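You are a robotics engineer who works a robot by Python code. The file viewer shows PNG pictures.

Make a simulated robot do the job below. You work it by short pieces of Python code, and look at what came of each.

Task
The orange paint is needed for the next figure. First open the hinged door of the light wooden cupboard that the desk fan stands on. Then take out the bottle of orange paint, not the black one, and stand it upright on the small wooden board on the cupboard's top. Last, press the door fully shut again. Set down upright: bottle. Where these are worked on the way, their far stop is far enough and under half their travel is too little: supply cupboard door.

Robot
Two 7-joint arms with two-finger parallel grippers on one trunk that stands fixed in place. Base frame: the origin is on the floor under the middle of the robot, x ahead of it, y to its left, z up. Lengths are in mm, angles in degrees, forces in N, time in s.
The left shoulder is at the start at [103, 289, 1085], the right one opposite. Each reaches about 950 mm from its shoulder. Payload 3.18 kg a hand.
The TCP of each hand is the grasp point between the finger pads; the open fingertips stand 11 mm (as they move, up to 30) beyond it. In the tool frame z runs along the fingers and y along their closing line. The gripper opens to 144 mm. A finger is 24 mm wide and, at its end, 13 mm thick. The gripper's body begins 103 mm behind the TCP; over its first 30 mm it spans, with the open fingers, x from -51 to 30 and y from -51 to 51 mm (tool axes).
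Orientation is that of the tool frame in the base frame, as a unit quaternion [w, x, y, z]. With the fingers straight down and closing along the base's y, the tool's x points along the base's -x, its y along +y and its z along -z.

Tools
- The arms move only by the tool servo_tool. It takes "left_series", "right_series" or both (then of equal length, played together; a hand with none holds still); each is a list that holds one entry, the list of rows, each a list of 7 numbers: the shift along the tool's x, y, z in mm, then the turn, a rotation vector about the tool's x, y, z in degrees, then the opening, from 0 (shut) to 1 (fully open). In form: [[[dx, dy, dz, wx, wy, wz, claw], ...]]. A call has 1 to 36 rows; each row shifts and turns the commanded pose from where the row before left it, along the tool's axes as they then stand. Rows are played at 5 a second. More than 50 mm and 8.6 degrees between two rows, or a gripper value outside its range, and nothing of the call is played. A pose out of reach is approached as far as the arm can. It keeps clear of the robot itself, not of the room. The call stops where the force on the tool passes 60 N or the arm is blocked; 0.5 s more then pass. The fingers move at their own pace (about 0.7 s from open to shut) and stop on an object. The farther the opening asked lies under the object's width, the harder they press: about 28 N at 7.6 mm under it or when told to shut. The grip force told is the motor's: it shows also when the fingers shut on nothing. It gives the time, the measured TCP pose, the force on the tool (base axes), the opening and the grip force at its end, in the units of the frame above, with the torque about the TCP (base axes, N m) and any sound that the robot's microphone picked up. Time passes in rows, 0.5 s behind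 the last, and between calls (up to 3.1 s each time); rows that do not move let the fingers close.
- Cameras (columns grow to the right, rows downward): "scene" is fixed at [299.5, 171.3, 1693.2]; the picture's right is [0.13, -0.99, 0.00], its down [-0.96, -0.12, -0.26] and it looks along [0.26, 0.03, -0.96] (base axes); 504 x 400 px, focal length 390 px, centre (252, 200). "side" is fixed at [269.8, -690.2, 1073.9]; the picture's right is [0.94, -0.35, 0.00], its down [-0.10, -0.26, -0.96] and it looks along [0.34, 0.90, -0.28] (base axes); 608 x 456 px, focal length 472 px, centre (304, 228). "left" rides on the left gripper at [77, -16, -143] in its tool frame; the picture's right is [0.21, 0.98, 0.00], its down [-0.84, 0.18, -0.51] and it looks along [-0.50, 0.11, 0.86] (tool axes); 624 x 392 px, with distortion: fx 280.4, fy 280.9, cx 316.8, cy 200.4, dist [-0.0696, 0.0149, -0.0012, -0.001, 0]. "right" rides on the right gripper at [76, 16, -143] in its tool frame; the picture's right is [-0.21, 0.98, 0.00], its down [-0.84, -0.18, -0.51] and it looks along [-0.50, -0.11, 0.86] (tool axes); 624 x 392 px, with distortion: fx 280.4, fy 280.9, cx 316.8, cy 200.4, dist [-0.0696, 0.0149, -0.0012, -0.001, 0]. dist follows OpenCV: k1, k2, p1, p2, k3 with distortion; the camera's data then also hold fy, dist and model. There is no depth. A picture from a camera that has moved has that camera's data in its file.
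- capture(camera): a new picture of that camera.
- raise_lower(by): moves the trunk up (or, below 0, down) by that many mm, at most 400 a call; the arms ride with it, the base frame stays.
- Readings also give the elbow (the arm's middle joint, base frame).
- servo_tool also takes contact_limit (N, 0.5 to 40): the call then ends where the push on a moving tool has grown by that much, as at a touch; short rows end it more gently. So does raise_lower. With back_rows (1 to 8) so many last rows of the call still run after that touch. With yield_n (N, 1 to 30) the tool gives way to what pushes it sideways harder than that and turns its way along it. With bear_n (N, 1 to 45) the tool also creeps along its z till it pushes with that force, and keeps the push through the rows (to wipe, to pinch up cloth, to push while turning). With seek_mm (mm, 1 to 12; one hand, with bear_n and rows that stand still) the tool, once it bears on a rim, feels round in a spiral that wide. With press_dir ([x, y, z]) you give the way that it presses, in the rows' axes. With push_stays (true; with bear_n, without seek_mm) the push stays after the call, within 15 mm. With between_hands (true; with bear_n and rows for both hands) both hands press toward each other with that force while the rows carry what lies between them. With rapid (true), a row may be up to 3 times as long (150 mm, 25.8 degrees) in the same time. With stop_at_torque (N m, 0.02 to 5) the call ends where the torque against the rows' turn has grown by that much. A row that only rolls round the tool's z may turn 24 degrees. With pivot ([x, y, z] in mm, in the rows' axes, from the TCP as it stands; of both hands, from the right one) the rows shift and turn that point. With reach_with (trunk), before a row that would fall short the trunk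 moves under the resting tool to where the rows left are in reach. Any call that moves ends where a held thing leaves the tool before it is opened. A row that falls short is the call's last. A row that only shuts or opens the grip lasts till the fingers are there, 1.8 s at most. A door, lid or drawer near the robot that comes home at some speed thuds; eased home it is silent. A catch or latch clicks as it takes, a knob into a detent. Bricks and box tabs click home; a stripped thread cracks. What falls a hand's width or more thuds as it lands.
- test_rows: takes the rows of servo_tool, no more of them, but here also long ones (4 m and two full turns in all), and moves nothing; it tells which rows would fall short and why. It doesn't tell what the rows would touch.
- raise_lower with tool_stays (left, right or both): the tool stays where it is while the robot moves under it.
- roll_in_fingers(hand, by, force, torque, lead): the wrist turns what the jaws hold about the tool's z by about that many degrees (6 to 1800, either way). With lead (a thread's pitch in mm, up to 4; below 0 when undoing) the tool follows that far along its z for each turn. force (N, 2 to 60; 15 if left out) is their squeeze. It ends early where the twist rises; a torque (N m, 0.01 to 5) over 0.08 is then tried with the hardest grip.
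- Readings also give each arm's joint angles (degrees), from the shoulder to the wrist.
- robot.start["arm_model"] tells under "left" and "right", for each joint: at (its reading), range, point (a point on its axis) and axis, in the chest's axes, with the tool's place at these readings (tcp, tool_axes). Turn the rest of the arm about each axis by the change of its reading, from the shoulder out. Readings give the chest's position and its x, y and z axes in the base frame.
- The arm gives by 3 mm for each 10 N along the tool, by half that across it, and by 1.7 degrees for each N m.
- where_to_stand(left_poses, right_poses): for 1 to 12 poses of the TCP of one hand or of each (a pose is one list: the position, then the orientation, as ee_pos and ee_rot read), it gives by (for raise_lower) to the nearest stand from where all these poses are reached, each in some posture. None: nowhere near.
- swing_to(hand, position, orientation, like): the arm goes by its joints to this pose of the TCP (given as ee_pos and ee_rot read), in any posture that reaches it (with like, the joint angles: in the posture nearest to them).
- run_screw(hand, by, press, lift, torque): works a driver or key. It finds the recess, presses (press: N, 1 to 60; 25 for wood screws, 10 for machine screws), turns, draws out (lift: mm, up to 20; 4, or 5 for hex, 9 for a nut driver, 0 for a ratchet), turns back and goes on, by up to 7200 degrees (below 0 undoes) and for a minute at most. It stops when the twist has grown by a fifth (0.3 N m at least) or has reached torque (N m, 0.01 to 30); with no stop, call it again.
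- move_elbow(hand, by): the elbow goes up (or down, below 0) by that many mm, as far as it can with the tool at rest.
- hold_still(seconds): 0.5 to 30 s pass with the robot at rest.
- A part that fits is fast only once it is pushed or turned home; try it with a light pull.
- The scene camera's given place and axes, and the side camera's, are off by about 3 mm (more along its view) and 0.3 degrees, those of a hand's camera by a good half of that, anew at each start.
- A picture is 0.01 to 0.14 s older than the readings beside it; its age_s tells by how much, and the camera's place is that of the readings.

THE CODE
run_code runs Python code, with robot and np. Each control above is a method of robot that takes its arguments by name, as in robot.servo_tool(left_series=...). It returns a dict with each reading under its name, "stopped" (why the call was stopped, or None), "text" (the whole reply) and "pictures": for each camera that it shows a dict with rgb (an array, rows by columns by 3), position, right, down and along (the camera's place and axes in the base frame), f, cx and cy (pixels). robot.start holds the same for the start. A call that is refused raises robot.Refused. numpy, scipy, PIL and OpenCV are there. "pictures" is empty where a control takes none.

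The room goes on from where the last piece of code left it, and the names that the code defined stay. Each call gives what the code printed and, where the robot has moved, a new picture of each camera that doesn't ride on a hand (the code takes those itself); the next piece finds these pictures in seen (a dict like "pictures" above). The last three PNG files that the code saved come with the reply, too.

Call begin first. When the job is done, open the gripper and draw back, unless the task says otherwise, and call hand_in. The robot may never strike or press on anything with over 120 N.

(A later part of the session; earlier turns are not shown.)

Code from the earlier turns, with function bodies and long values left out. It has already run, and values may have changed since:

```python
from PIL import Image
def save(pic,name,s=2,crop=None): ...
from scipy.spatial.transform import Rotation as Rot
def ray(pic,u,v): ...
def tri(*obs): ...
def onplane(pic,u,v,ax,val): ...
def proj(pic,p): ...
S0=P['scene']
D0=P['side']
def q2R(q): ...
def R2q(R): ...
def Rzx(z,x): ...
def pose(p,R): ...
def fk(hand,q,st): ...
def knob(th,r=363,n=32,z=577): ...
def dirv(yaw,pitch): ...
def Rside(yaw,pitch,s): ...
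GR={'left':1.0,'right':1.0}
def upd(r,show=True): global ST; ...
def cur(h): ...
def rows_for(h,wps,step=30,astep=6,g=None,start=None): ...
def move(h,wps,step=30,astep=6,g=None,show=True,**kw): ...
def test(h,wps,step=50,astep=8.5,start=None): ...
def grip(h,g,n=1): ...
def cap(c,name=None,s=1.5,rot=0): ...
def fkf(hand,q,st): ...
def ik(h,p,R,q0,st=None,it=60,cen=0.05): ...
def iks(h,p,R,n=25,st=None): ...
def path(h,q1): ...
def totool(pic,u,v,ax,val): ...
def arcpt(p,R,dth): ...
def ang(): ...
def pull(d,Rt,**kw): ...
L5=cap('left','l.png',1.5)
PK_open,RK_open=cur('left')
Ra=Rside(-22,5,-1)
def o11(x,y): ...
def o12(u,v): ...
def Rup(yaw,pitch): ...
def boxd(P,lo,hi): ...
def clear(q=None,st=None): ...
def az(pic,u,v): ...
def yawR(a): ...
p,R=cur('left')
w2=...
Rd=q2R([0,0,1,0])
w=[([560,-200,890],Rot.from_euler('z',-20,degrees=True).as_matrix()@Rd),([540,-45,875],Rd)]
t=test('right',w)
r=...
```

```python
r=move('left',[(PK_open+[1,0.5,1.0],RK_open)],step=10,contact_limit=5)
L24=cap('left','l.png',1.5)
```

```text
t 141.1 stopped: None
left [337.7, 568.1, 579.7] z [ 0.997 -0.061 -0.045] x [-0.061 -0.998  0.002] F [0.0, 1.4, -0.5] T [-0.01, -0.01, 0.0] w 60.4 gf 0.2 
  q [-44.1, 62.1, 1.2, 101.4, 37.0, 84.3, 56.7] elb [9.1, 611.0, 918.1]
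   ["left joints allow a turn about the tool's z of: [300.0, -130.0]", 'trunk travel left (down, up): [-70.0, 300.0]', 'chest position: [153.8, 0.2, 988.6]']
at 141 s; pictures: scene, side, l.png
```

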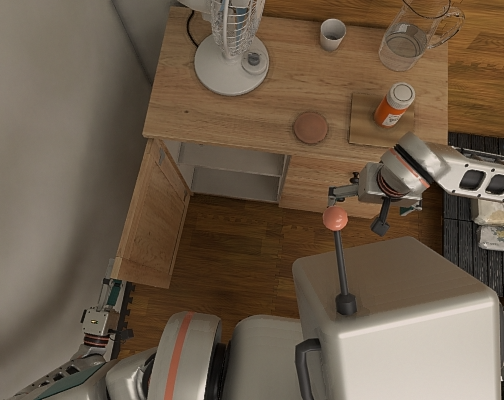

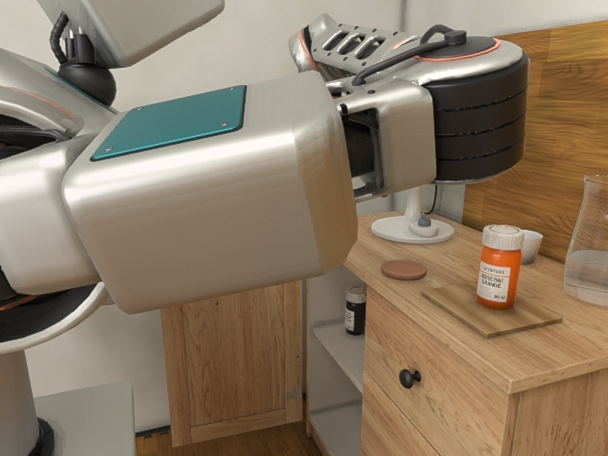

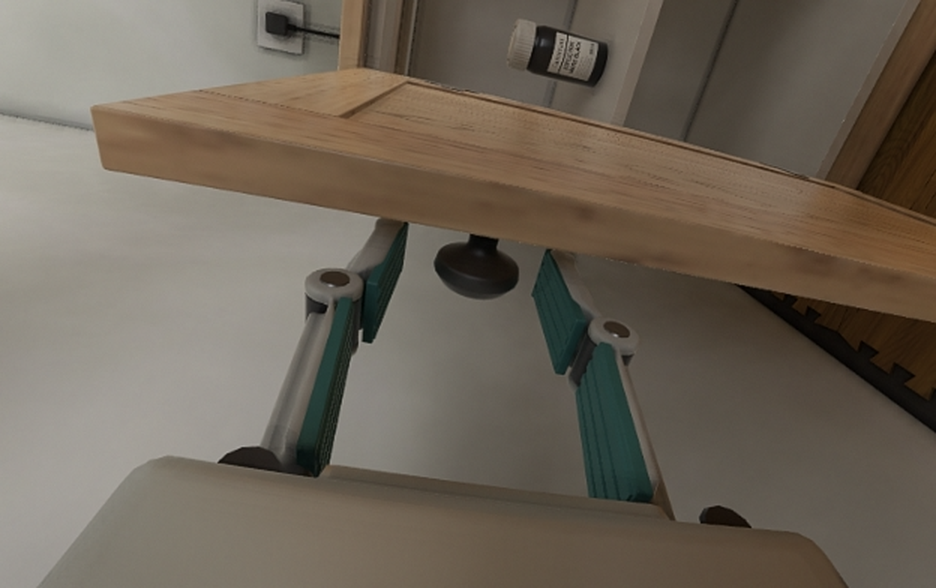

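```python
r=grip('left',0.0,2)
H=np.array([712.,521.])
def arc2(p,R,Rt,dth):
    k=p+7*R[:,2];v=k[:2]-H;t=-np.radians(dth);c,s=np.cos(t),np.sin(t)
    return np.array([H[0]+c*v[0]-s*v[1],H[1]+s*v[0]+c*v[1],k[2]])-7*Rt[:,2]
def push(dth,yaw):
    p,R=cur('left');Rt=Rot.from_euler('z',yaw-np.degrees(np.arctan2(R[1,2],R[0,2])),degrees=True).as_matrix()@R
    r=move('left',[(arc2(p,R,Rt,dth),Rt)],step=8,yield_n=5);print('angle,r',np.round(ang(),1))
    return r['stopped'] is None and r['left_grip_width']>30 and np.linalg.norm(r['left_contact_force'])<20
for yaw in (-11,-18,-24,-28,-29):
    if not push(-9.5,yaw): break
L25=cap('left','l.png',1.5)
```

```text
t 141.8 stopped: None
left [337.8, 567.8, 579.2] z [ 0.998 -0.06  -0.036] x [-0.06  -0.998 -0.001] F [-0.3, 0.0, 0.4] T [-0.03, 0.25, 0.04] w 32.9 gf 27.7 
  q [-43.3, 61.8, 0.8, 101.0, 36.5, 84.5, 56.7] elb [6.9, 610.9, 912.5]
   ["left joints allow a turn about the tool's z of: [300.0, -130.0]", 'trunk travel left (down, up): [-70.0, 300.0]', 'chest position: [153.9, 0.3, 988.5]']
t 143.9 stopped: None
left [337.0, 508.0, 578.3] z [ 0.984 -0.177 -0.024] x [-0.177 -0.984  0.004] F [2.5, 0.4, 0.9] T [-0.02, -0.05, 0.18] w 32.9 gf 28.3 
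  q [-41.0, 61.4, -2.9, 104.5, 31.0, 82.4, 55.0] elb [7.6, 607.3, 906.7]
   ["left joints allow a turn about the tool's z of: [290.0, -130.0]", 'trunk travel left (down, up): [-70.0, 300.0]', 'chest position: [154.1, 0.5, 988.5]']
angle,r [ 83.1 368.4]
t 146.1 stopped: None
left [346.1, 449.5, 578.1] z [ 0.955 -0.297 -0.019] x [-0.296 -0.955  0.005] F [7.8, 1.7, -1.7] T [-0.2, 0.01, 0.27] w 32.9 gf 27.5 
  q [-36.9, 62.2, -7.2, 108.2, 28.0, 77.4, 54.3] elb [12.8, 610.0, 896.6]
   ["left joints allow a turn about the tool's z of: [300.0, -130.0]", 'trunk travel left (down, up): [-70.0, 300.0]', 'chest position: [154.2, 0.4, 988.5]']
angle,r [ 73.7 366.7]
t 148.2 stopped: None
left [366.3, 392.5, 577.6] z [ 0.923 -0.384 -0.018] x [-0.383 -0.924  0.007] F [8.0, 3.3, 0.6] T [-0.13, 0.05, 0.24] w 32.9 gf 27.7 
  q [-30.4, 62.1, -12.0, 112.3, 28.4, 69.3, 54.0] elb [21.0, 606.1, 877.9]
   ["left joints allow a turn about the tool's z of: [290.0, -130.0]", 'trunk travel left (down, up): [-70.0, 300.0]', 'chest position: [154.2, 0.5, 988.5]']
angle,r [ 64.2 363.7]
t 150.4 stopped: None
left [393.8, 338.8, 577.5] z [ 0.893 -0.451 -0.018] x [-0.45  -0.893  0.007] F [6.1, 2.7, 0.3] T [-0.25, 0.01, 0.19] w 32.9 gf 27.7 
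  q [-21.4, 60.8, -17.4, 115.8, 30.5, 58.8, 55.2] elb [30.3, 605.2, 849.3]
   ["left joints allow a turn about the tool's z of: [310.0, -130.0]", 'trunk travel left (down, up): [-70.0, 300.0]', 'chest position: [154.2, 0.5, 988.5]']
angle,r [ 54.6 362.9]
t 152.6 stopped: None
left [429.7, 291.3, 577.5] z [ 0.881 -0.473 -0.021] x [-0.472 -0.881  0.01 ] F [4.4, 4.4, -0.6] T [-0.19, -0.17, 0.2] w 32.9 gf 27.7 
  q [-12.0, 56.0, -21.7, 118.5, 34.9, 46.8, 55.2] elb [29.6, 583.0, 811.8]
   ["left joints allow a turn about the tool's z of: [310.0, -140.0]", 'trunk travel left (down, up): [-70.0, 300.0]', 'chest position: [154.1, 0.5, 988.5]']
angle,r [ 45.1 361.3]
at 153 s; pictures: scene, side, l.png
```

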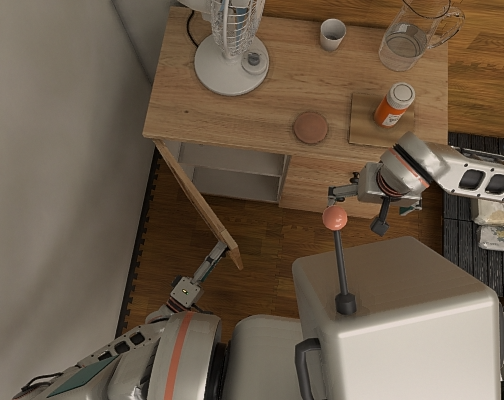

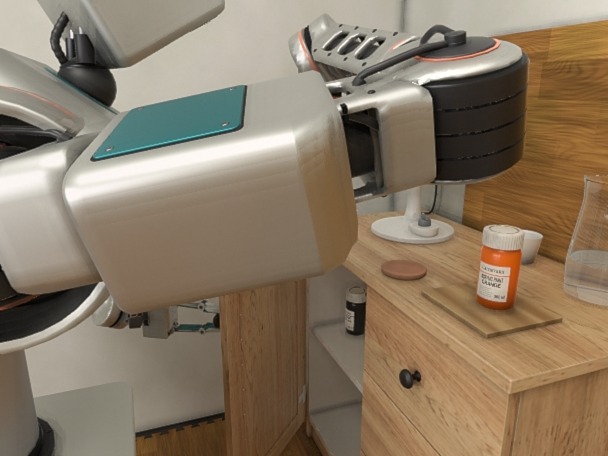

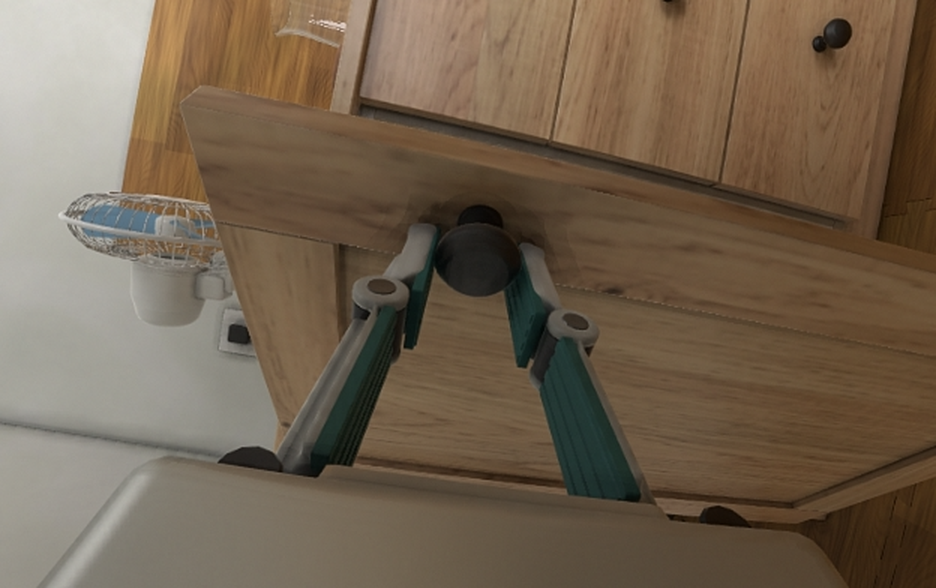

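```python
def knobtool(pic):
    im=np.array(pic['rgb']).astype(float)
    return im
save(L25,'a.png',6,(270,120,370,220)); save(L5,'b.png',6,(270,120,370,220))
r=grip('left',0.36,2)
L26=cap('left'); save(L26,'c.png',6,(270,120,370,220))
```

```text
t 153.7 stopped: None
left [430.0, 290.8, 577.6] z [ 0.881 -0.473 -0.021] x [-0.472 -0.881  0.01 ] F [0.0, 0.8, -0.4] T [-0.02, 0.01, 0.0] w 51.9 gf 0.1 
  q [-11.8, 56.0, -21.8, 118.5, 34.9, 46.8, 55.2] elb [29.6, 583.0, 811.8]
   ["left joints allow a turn about the tool's z of: [310.0, -140.0]", 'trunk travel left (down, up): [-68.0, 301.0]', 'chest position: [153.8, 0.2, 988.6]']
at 154 s; pictures: scene, side, a.png, b.png, c.png
```

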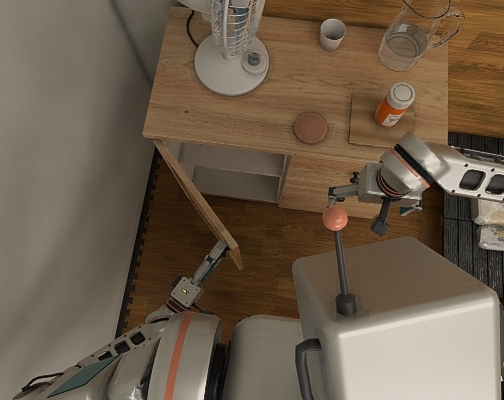

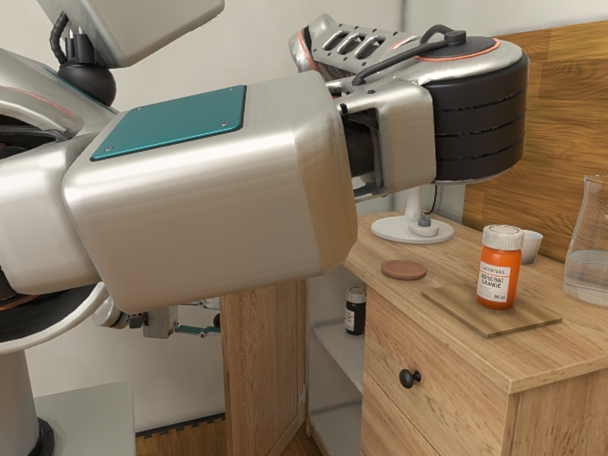

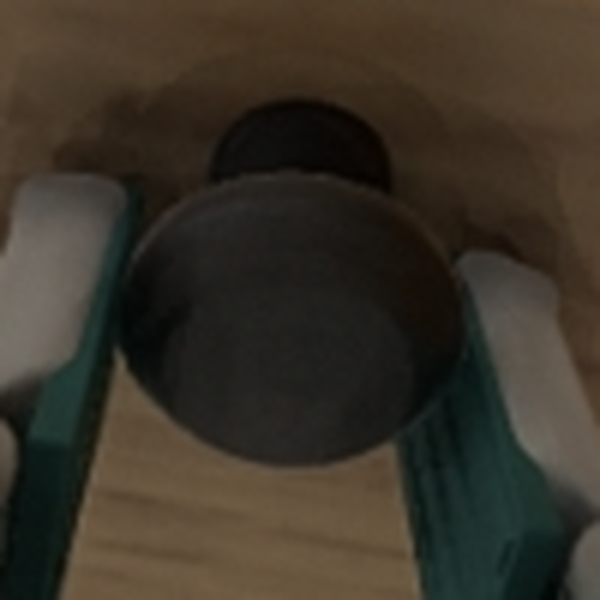

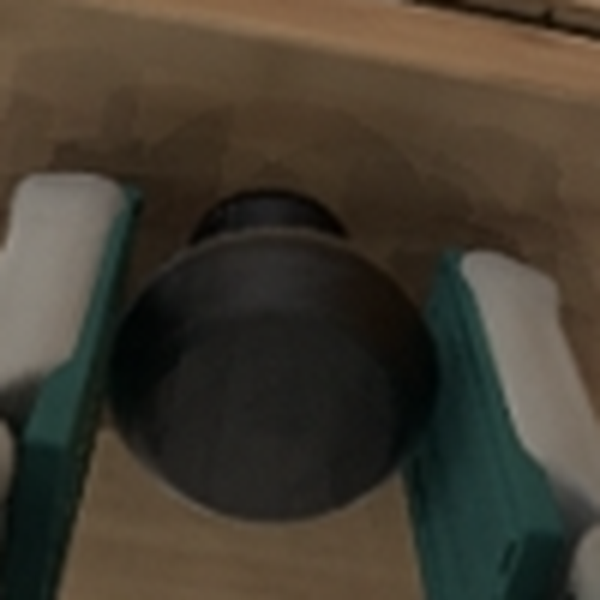

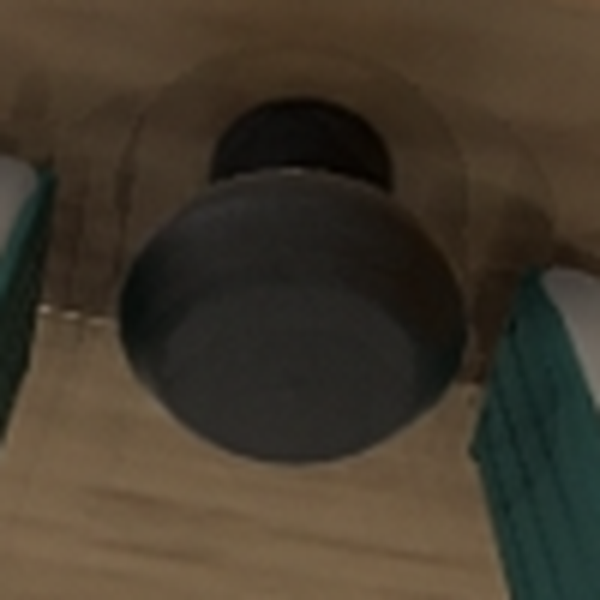

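```python
p,R=cur('left')
o,dd=ray(L26,270+294/6,120+317/6);k=o+dd*171*330/348;kt=R.T@(k-p);print(kt)
r=move('left',[(p+R@[np.clip(kt[0],-10,10),0,np.clip(kt[2]-7,-4,3)],R)],step=4)
r=grip('left',0.0,2);print(ang())
for yaw in (-29,-27,-24,-21):
    a=ang()[0]
    if not push(-min(10,a-6),yaw): break
L27=cap('left','l.png',1.5)
```

```text
[ 9.62306877 -0.63740929  4.18019297]
t 154.8 stopped: None
left [420.7, 282.9, 577.1] z [ 0.879 -0.477 -0.02 ] x [-0.477 -0.879  0.009] F [0.1, 1.1, 0.3] T [-0.01, -0.01, 0.01] w 51.9 gf 0.1 
  q [-12.5, 55.5, -22.5, 118.9, 34.0, 47.0, 54.5] elb [24.2, 582.1, 812.0]
   ["left joints allow a turn about the tool's z of: [310.0, -140.0]", 'trunk travel left (down, up): [-68.0, 301.0]', 'chest position: [153.8, 0.2, 988.6]']
t 155.7 stopped: None
left [420.6, 282.8, 577.4] z [ 0.876 -0.483 -0.019] x [-0.482 -0.876  0.007] F [-1.3, -0.1, 0.4] T [-0.24, 0.06, -0.01] w 33.3 gf 27.8 
  q [-12.4, 55.4, -22.6, 118.8, 33.7, 47.2, 54.5] elb [29.6, 581.1, 810.4]
   ["left joints allow a turn about the tool's z of: [310.0, -140.0]", 'trunk travel left (down, up): [-68.0, 301.0]', 'chest position: [153.9, 0.3, 988.5]']
(np.float64(45.04081560193571), np.float64(373.816506184186))
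t 158.0 stopped: None
left [466.7, 236.2, 577.6] z [ 0.882 -0.47  -0.009] x [-0.47  -0.882  0.001] F [0.9, -0.1, 3.2] T [-0.03, 0.01, 0.09] w 33.3 gf 27.5 
  q [-2.5, 47.3, -25.5, 119.3, 39.0, 34.9, 53.1] elb [33.0, 549.5, 755.7]
   ["left joints allow a turn about the tool's z of: [10.0, -140.0]", 'trunk travel left (down, up): [-68.0, 301.0]', 'chest position: [153.6, 0.1, 988.7]']
angle,r [ 35.  374.4]
t 160.2 stopped: None
left [521.9, 200.8, 578.6] z [ 0.89  -0.457 -0.008] x [-0.457 -0.89  -0.   ] F [2.7, 4.4, 1.8] T [0.02, 0.05, 0.15] w 33.3 gf 27.5 
  q [6.1, 38.2, -26.0, 117.7, 44.7, 22.8, 51.3] elb [47.8, 502.4, 705.8]
   ["left joints allow a turn about the tool's z of: [320.0, -150.0]", 'trunk travel left (down, up): [-68.0, 301.0]', 'chest position: [153.9, 0.4, 988.6]']
angle,r [ 24.9 372. ]
t 162.5 stopped: None
left [579.5, 173.5, 578.0] z [ 0.918 -0.398 -0.01 ] x [-0.398 -0.918  0.   ] F [0.7, 4.1, 1.4] T [0.01, 0.01, 0.17] w 33.3 gf 27.6 
  q [12.3, 24.9, -22.6, 114.0, 49.0, 11.2, 47.4] elb [62.1, 433.5, 658.2]
   ["left joints allow a turn about the tool's z of: [330.0, -150.0]", 'trunk travel left (down, up): [-68.0, 301.0]', 'chest position: [153.8, 0.4, 988.6]']
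angle,r [ 15.1 372.3]
t 164.6 stopped: None
left [636.3, 158.9, 577.5] z [ 0.936 -0.352 -0.01 ] x [-0.352 -0.936  0.002] F [3.5, 5.3, -0.1] T [-0.03, -0.01, 0.24] w 33.3 gf 27.7 
  q [19.0, 15.3, -19.6, 108.5, 50.1, 3.9, 45.8] elb [93.7, 372.9, 628.3]
   ["left joints allow a turn about the tool's z of: [260.0, -160.0]", 'trunk travel left (down, up): [-68.0, 301.0]', 'chest position: [154.1, 0.4, 988.5]']
angle,r [  6.  371.1]
at 165 s; pictures: scene, side, l.png
```

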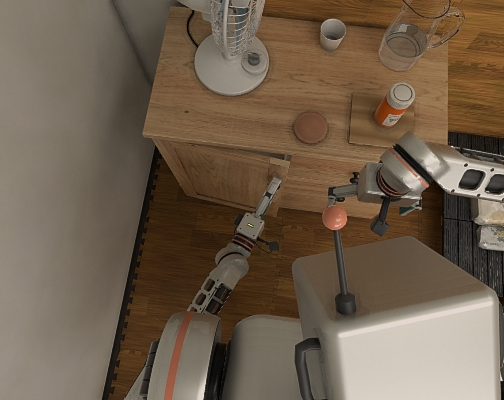

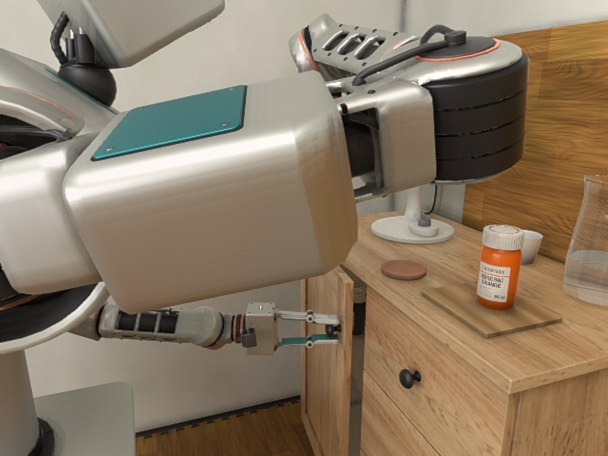

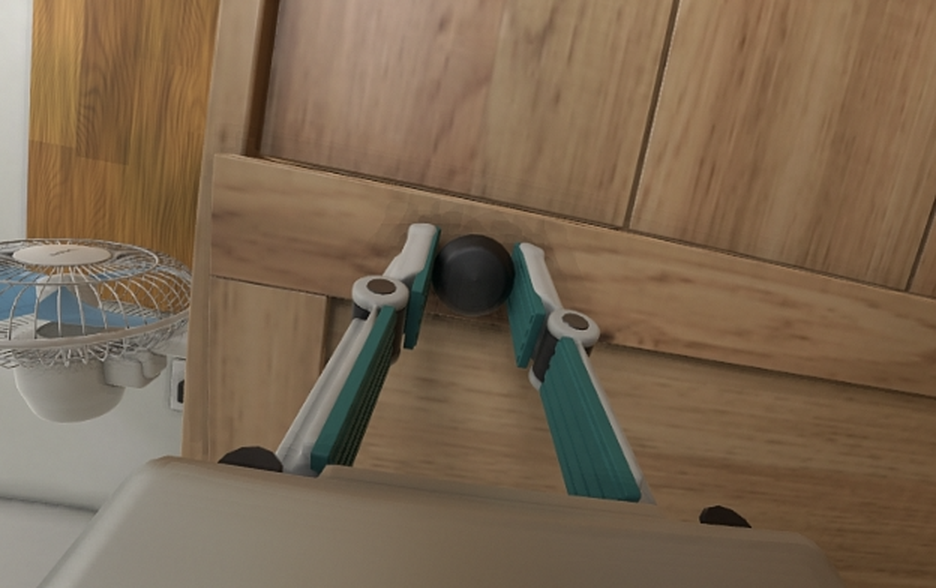

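```python
p,R=cur('left')
r=move('left',[([668,155.2,p[2]],R)],step=4)
p,R=cur('left')
r=move('left',[([690,p[1]-1.2,p[2]],R)],step=1.5,contact_limit=14)
r=upd(robot.hold_still(seconds=0.6))
L28=cap('left','l.png',1.5);R4=cap('right','r.png',1.5)
```

```text
t 166.6 stopped: None
left [671.4, 153.9, 578.9] z [ 0.936 -0.352 -0.01 ] x [-0.352 -0.936  0.002] F [7.8, 4.3, 0.6] T [-0.04, 0.01, 0.24] w 33.3 gf 28.1 
  q [24.0, 13.5, -19.5, 104.4, 50.8, 2.0, 46.5] elb [123.4, 364.3, 621.9]
   ["left joints allow a turn about the tool's z of: [300.0, -160.0]", 'trunk travel left (down, up): [-68.0, 301.0]', 'chest position: [154.3, 0.4, 988.5]']
t 169.7 stopped: stopped in row 13 (left hand): the force on the tool changed by as much as was asked; the commanded pose now lies on the row's line, as far along as the tool got
left [680.7, 154.3, 577.7] z [ 0.933 -0.36  -0.008] x [-0.36  -0.933  0.001] F [0.3, 2.6, 0.3] T [0.17, 0.27, 0.05] w 33.3 gf 27.7 
  q [25.6, 13.9, -19.9, 103.2, 51.3, 1.7, 47.0] elb [132.6, 365.3, 620.7]
   ["left joints allow a turn about the tool's z of: [360.0, -160.0]", 'trunk travel left (down, up): [-68.0, 302.0]', 'chest position: [153.7, 0.4, 988.6]', 'heard: click', "stopped in row 13 (left hand): the force on the tool changed by as much as was asked; the commanded pose now lies on the row's line, as far along as the tool got"]
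t 170.3 stopped: None
left [680.7, 154.3, 577.7] z [ 0.933 -0.359 -0.007] x [-0.359 -0.933  0.   ] F [0.4, 3.9, 0.5] T [0.15, 0.29, 0.06] w 33.3 gf 27.4 
  q [25.5, 13.7, -19.8, 103.2, 51.3, 1.7, 46.9] elb [133.0, 363.9, 620.8]
   ['trunk travel left (down, up): [-68.0, 302.0]', 'chest position: [153.7, 0.4, 988.6]']
at 170 s; pictures: scene, side, l.png, r.png
```

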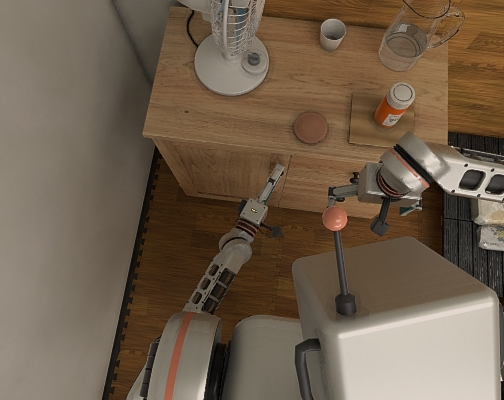

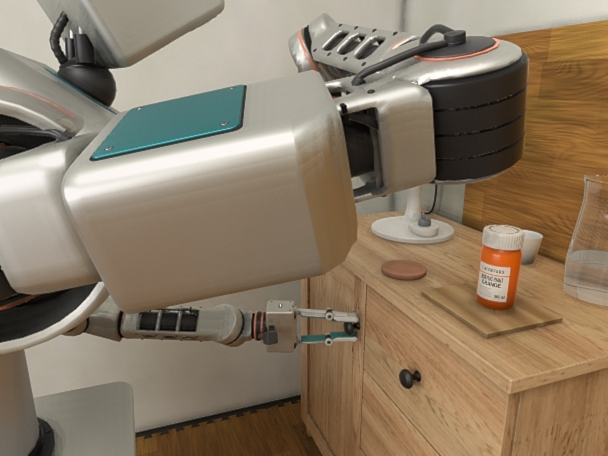

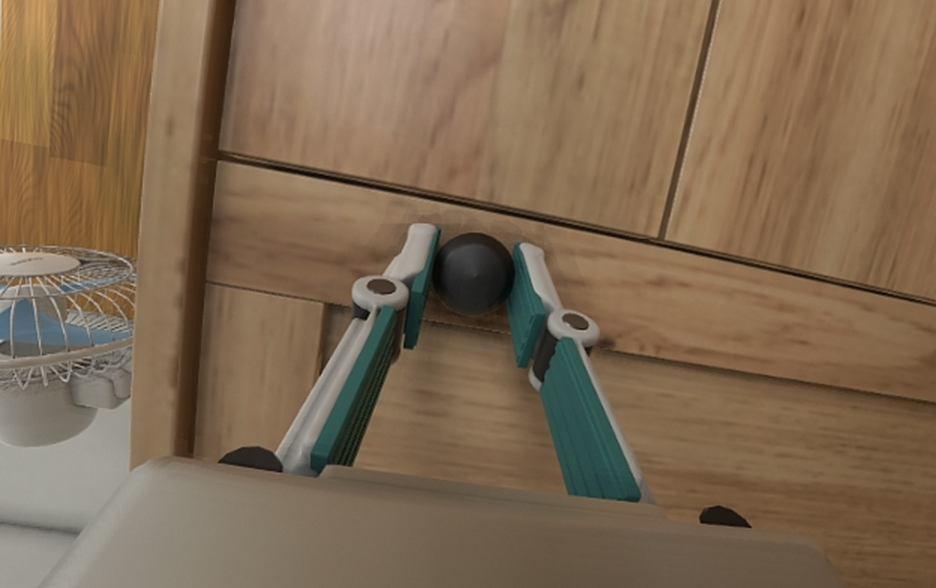

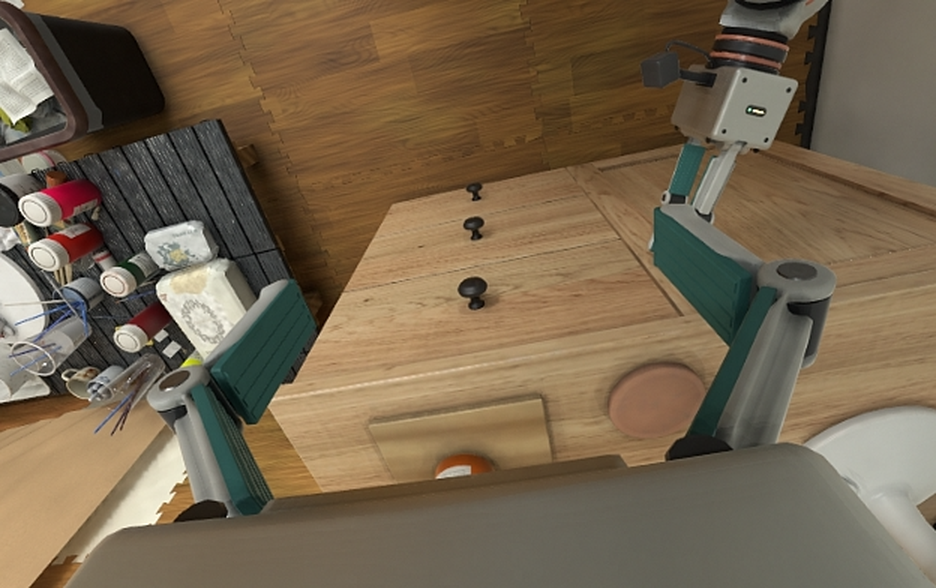

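```python
p,R=cur('left')
row=[float(v) for v in R.T@[1.0,0,0]]+[0,0,0,0]
r=upd(robot.servo_tool(left_series=[[row]*3+[[0]*7]*3]))
r=upd(robot.servo_tool(left_series=[[[-2*v for v in row[:3]]+[0,0,0,0]]]),False)
r=grip('left',0.45,2)
p,R=cur('left')
r=move('left',[(p-70*R[:,2],R)],step=10)
r=move('left',[(p-150*R[:,2]+[0,10,30],Rside(-24,10,-1))],step=20)
r=grip('left',1.0,2)
r=upd(robot.hold_still(seconds=2))
L29=cap('left','l.png',1.5)
a=cap('side');b=cap('scene')
def cmp(p0,p1,box,s,name):
    i0=Image.fromarray(np.array(p0['rgb'],dtype=np.uint8)).crop(box);i1=Image.fromarray(np.array(p1['rgb'],dtype=np.uint8)).crop(box)
    im=Image.new('RGB',(i0.width*2,i0.height));im.paste(i0,(0,0));im.paste(i1,(i0.width,0));im.resize((im.width*s,im.height*s),Image.LANCZOS).save(name)
cmp(D0,a,(290,260,430,456),4,'a.png');cmp(S0,b,(135,0,455,230),2,'b.png')
```

```text
t 171.6 stopped: None
left [680.8, 154.2, 577.7] z [ 0.933 -0.36  -0.008] x [-0.36  -0.933  0.001] F [-7.9, 5.5, 0.8] T [-0.14, -0.27, 0.1] w 33.3 gf 27.8 
  q [25.6, 13.9, -19.9, 103.2, 51.3, 1.8, 47.0] elb [134.2, 366.2, 620.1]
   ["left joints allow a turn about the tool's z of: [360.0, -160.0]", 'trunk travel left (down, up): [-68.0, 302.0]', 'chest position: [153.4, 0.4, 988.6]']
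t 173.4 stopped: None
left [680.9, 154.2, 577.7] z [ 0.933 -0.36  -0.008] x [-0.36  -0.933  0.001] F [0.2, 1.0, -0.2] T [0.0, -0.01, 0.01] w 64.0 gf 0.1 
  q [25.7, 14.0, -19.9, 103.2, 51.4, 1.8, 47.1] elb [134.2, 366.2, 620.1]
   ["left joints allow a turn about the tool's z of: [360.0, -160.0]", 'trunk travel left (down, up): [-68.0, 301.0]', 'chest position: [153.8, 0.2, 988.6]']
t 175.3 stopped: None
left [616.0, 175.9, 579.6] z [ 0.933 -0.361 -0.007] x [-0.361 -0.933 -0.002] F [0.0, 0.3, -0.5] T [0.01, 0.02, 0.01] w 64.0 gf 0.1 
  q [16.0, 20.1, -20.0, 111.1, 50.5, 6.9, 46.9] elb [81.1, 404.9, 642.3]
   ["left joints allow a turn about the tool's z of: [330.0, -150.0]", 'trunk travel left (down, up): [-68.0, 301.0]', 'chest position: [153.8, 0.2, 988.6]']
t 176.9 stopped: None
left [540.2, 218.9, 608.7] z [ 0.9   -0.402 -0.171] x [-0.407 -0.913  0.005] F [0.0, 0.0, 0.3] T [0.02, -0.01, -0.01] w 64.0 gf 0.1 
  q [-0.4, 19.5, -5.1, 129.3, 55.3, -14.7, 53.8] elb [-7.3, 406.9, 677.5]
   ["left joints allow a turn about the tool's z of: [360.0, -140.0]", 'trunk travel left (down, up): [-68.0, 301.0]', 'chest position: [153.8, 0.2, 988.5]']
t 178.1 stopped: None
left [540.1, 218.8, 608.8] z [ 0.899 -0.403 -0.172] x [-0.408 -0.913  0.006] F [0.1, 0.0, 0.8] T [0.01, -0.02, -0.03] w 143.4 gf 0.0 
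  q [-0.4, 19.2, -4.9, 129.4, 55.3, -15.1, 54.1] elb [-9.6, 408.9, 681.2]
   ["left joints allow a turn about the tool's z of: [360.0, -140.0]", 'trunk travel left (down, up): [-68.0, 301.0]', 'chest position: [153.8, 0.2, 988.6]']
t 180.1 stopped: None
left [540.1, 218.8, 608.7] z [ 0.899 -0.404 -0.171] x [-0.409 -0.913  0.007] F [0.0, -0.5, -0.7] T [0.0, 0.01, 0.0] w 143.4 gf 0.0 
  q [-0.4, 19.2, -4.9, 129.4, 55.3, -15.1, 54.1] elb [-9.6, 408.9, 681.2]
   ['trunk travel left (down, up): [-68.0, 301.0]', 'chest position: [153.8, 0.2, 988.6]']
at 180 s; pictures: scene, side, l.png, a.png, b.png
```

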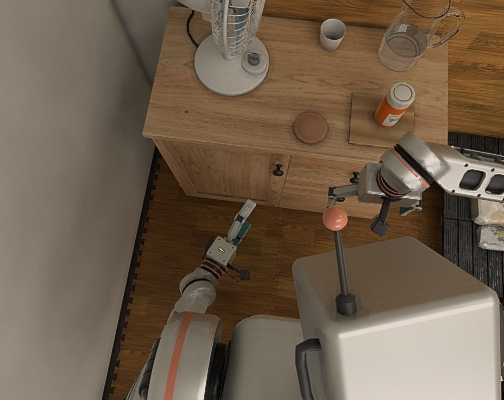

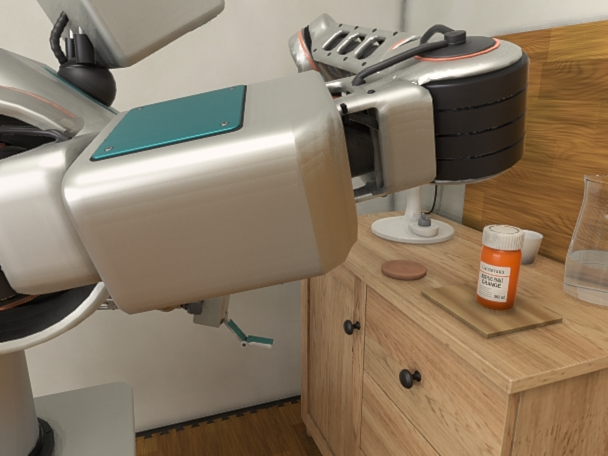

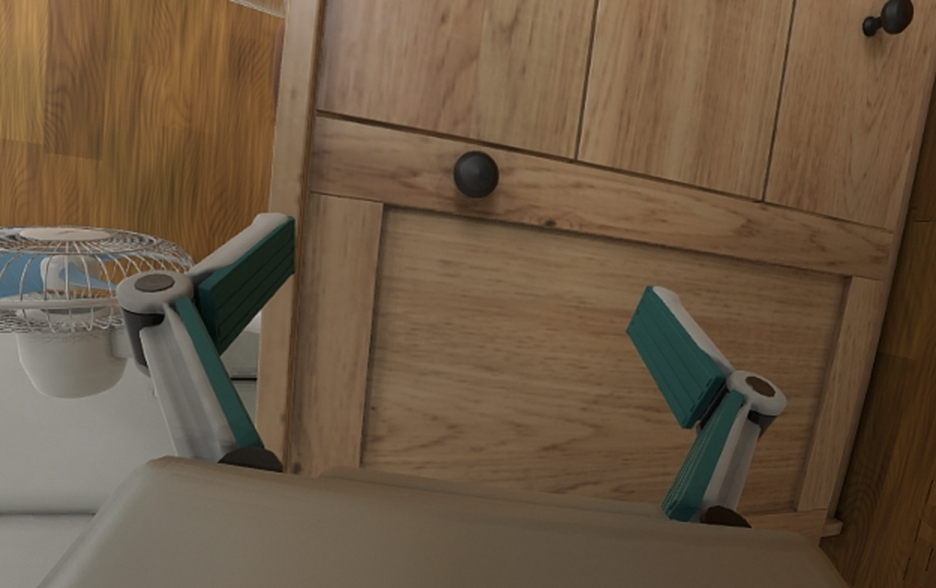

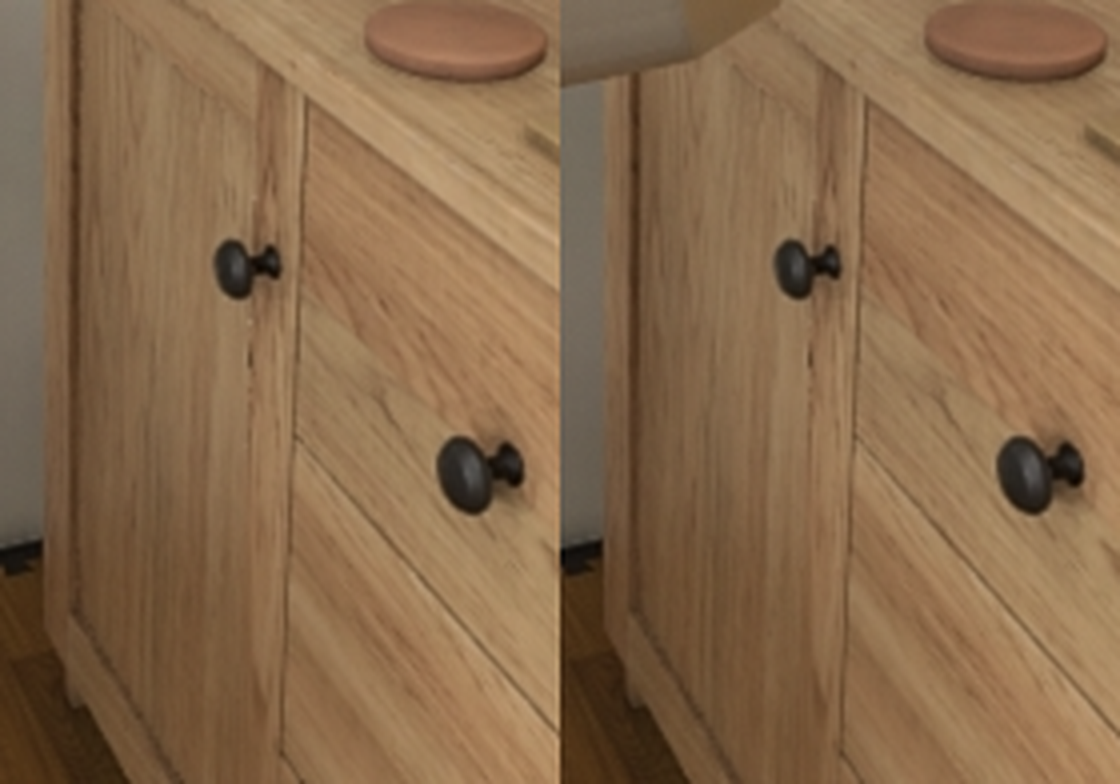

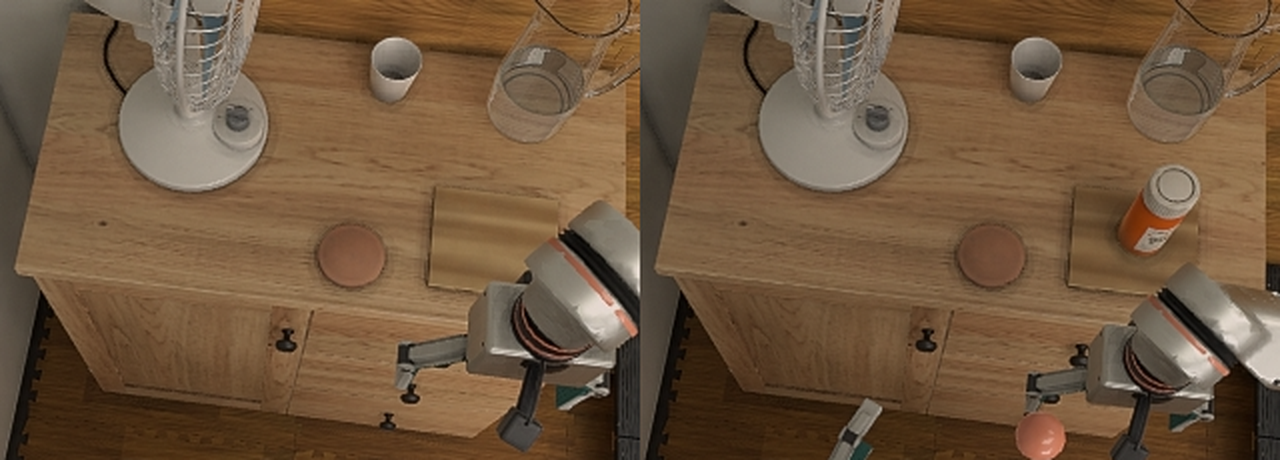

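Request:
hand_in()

```text
Handed in.
```

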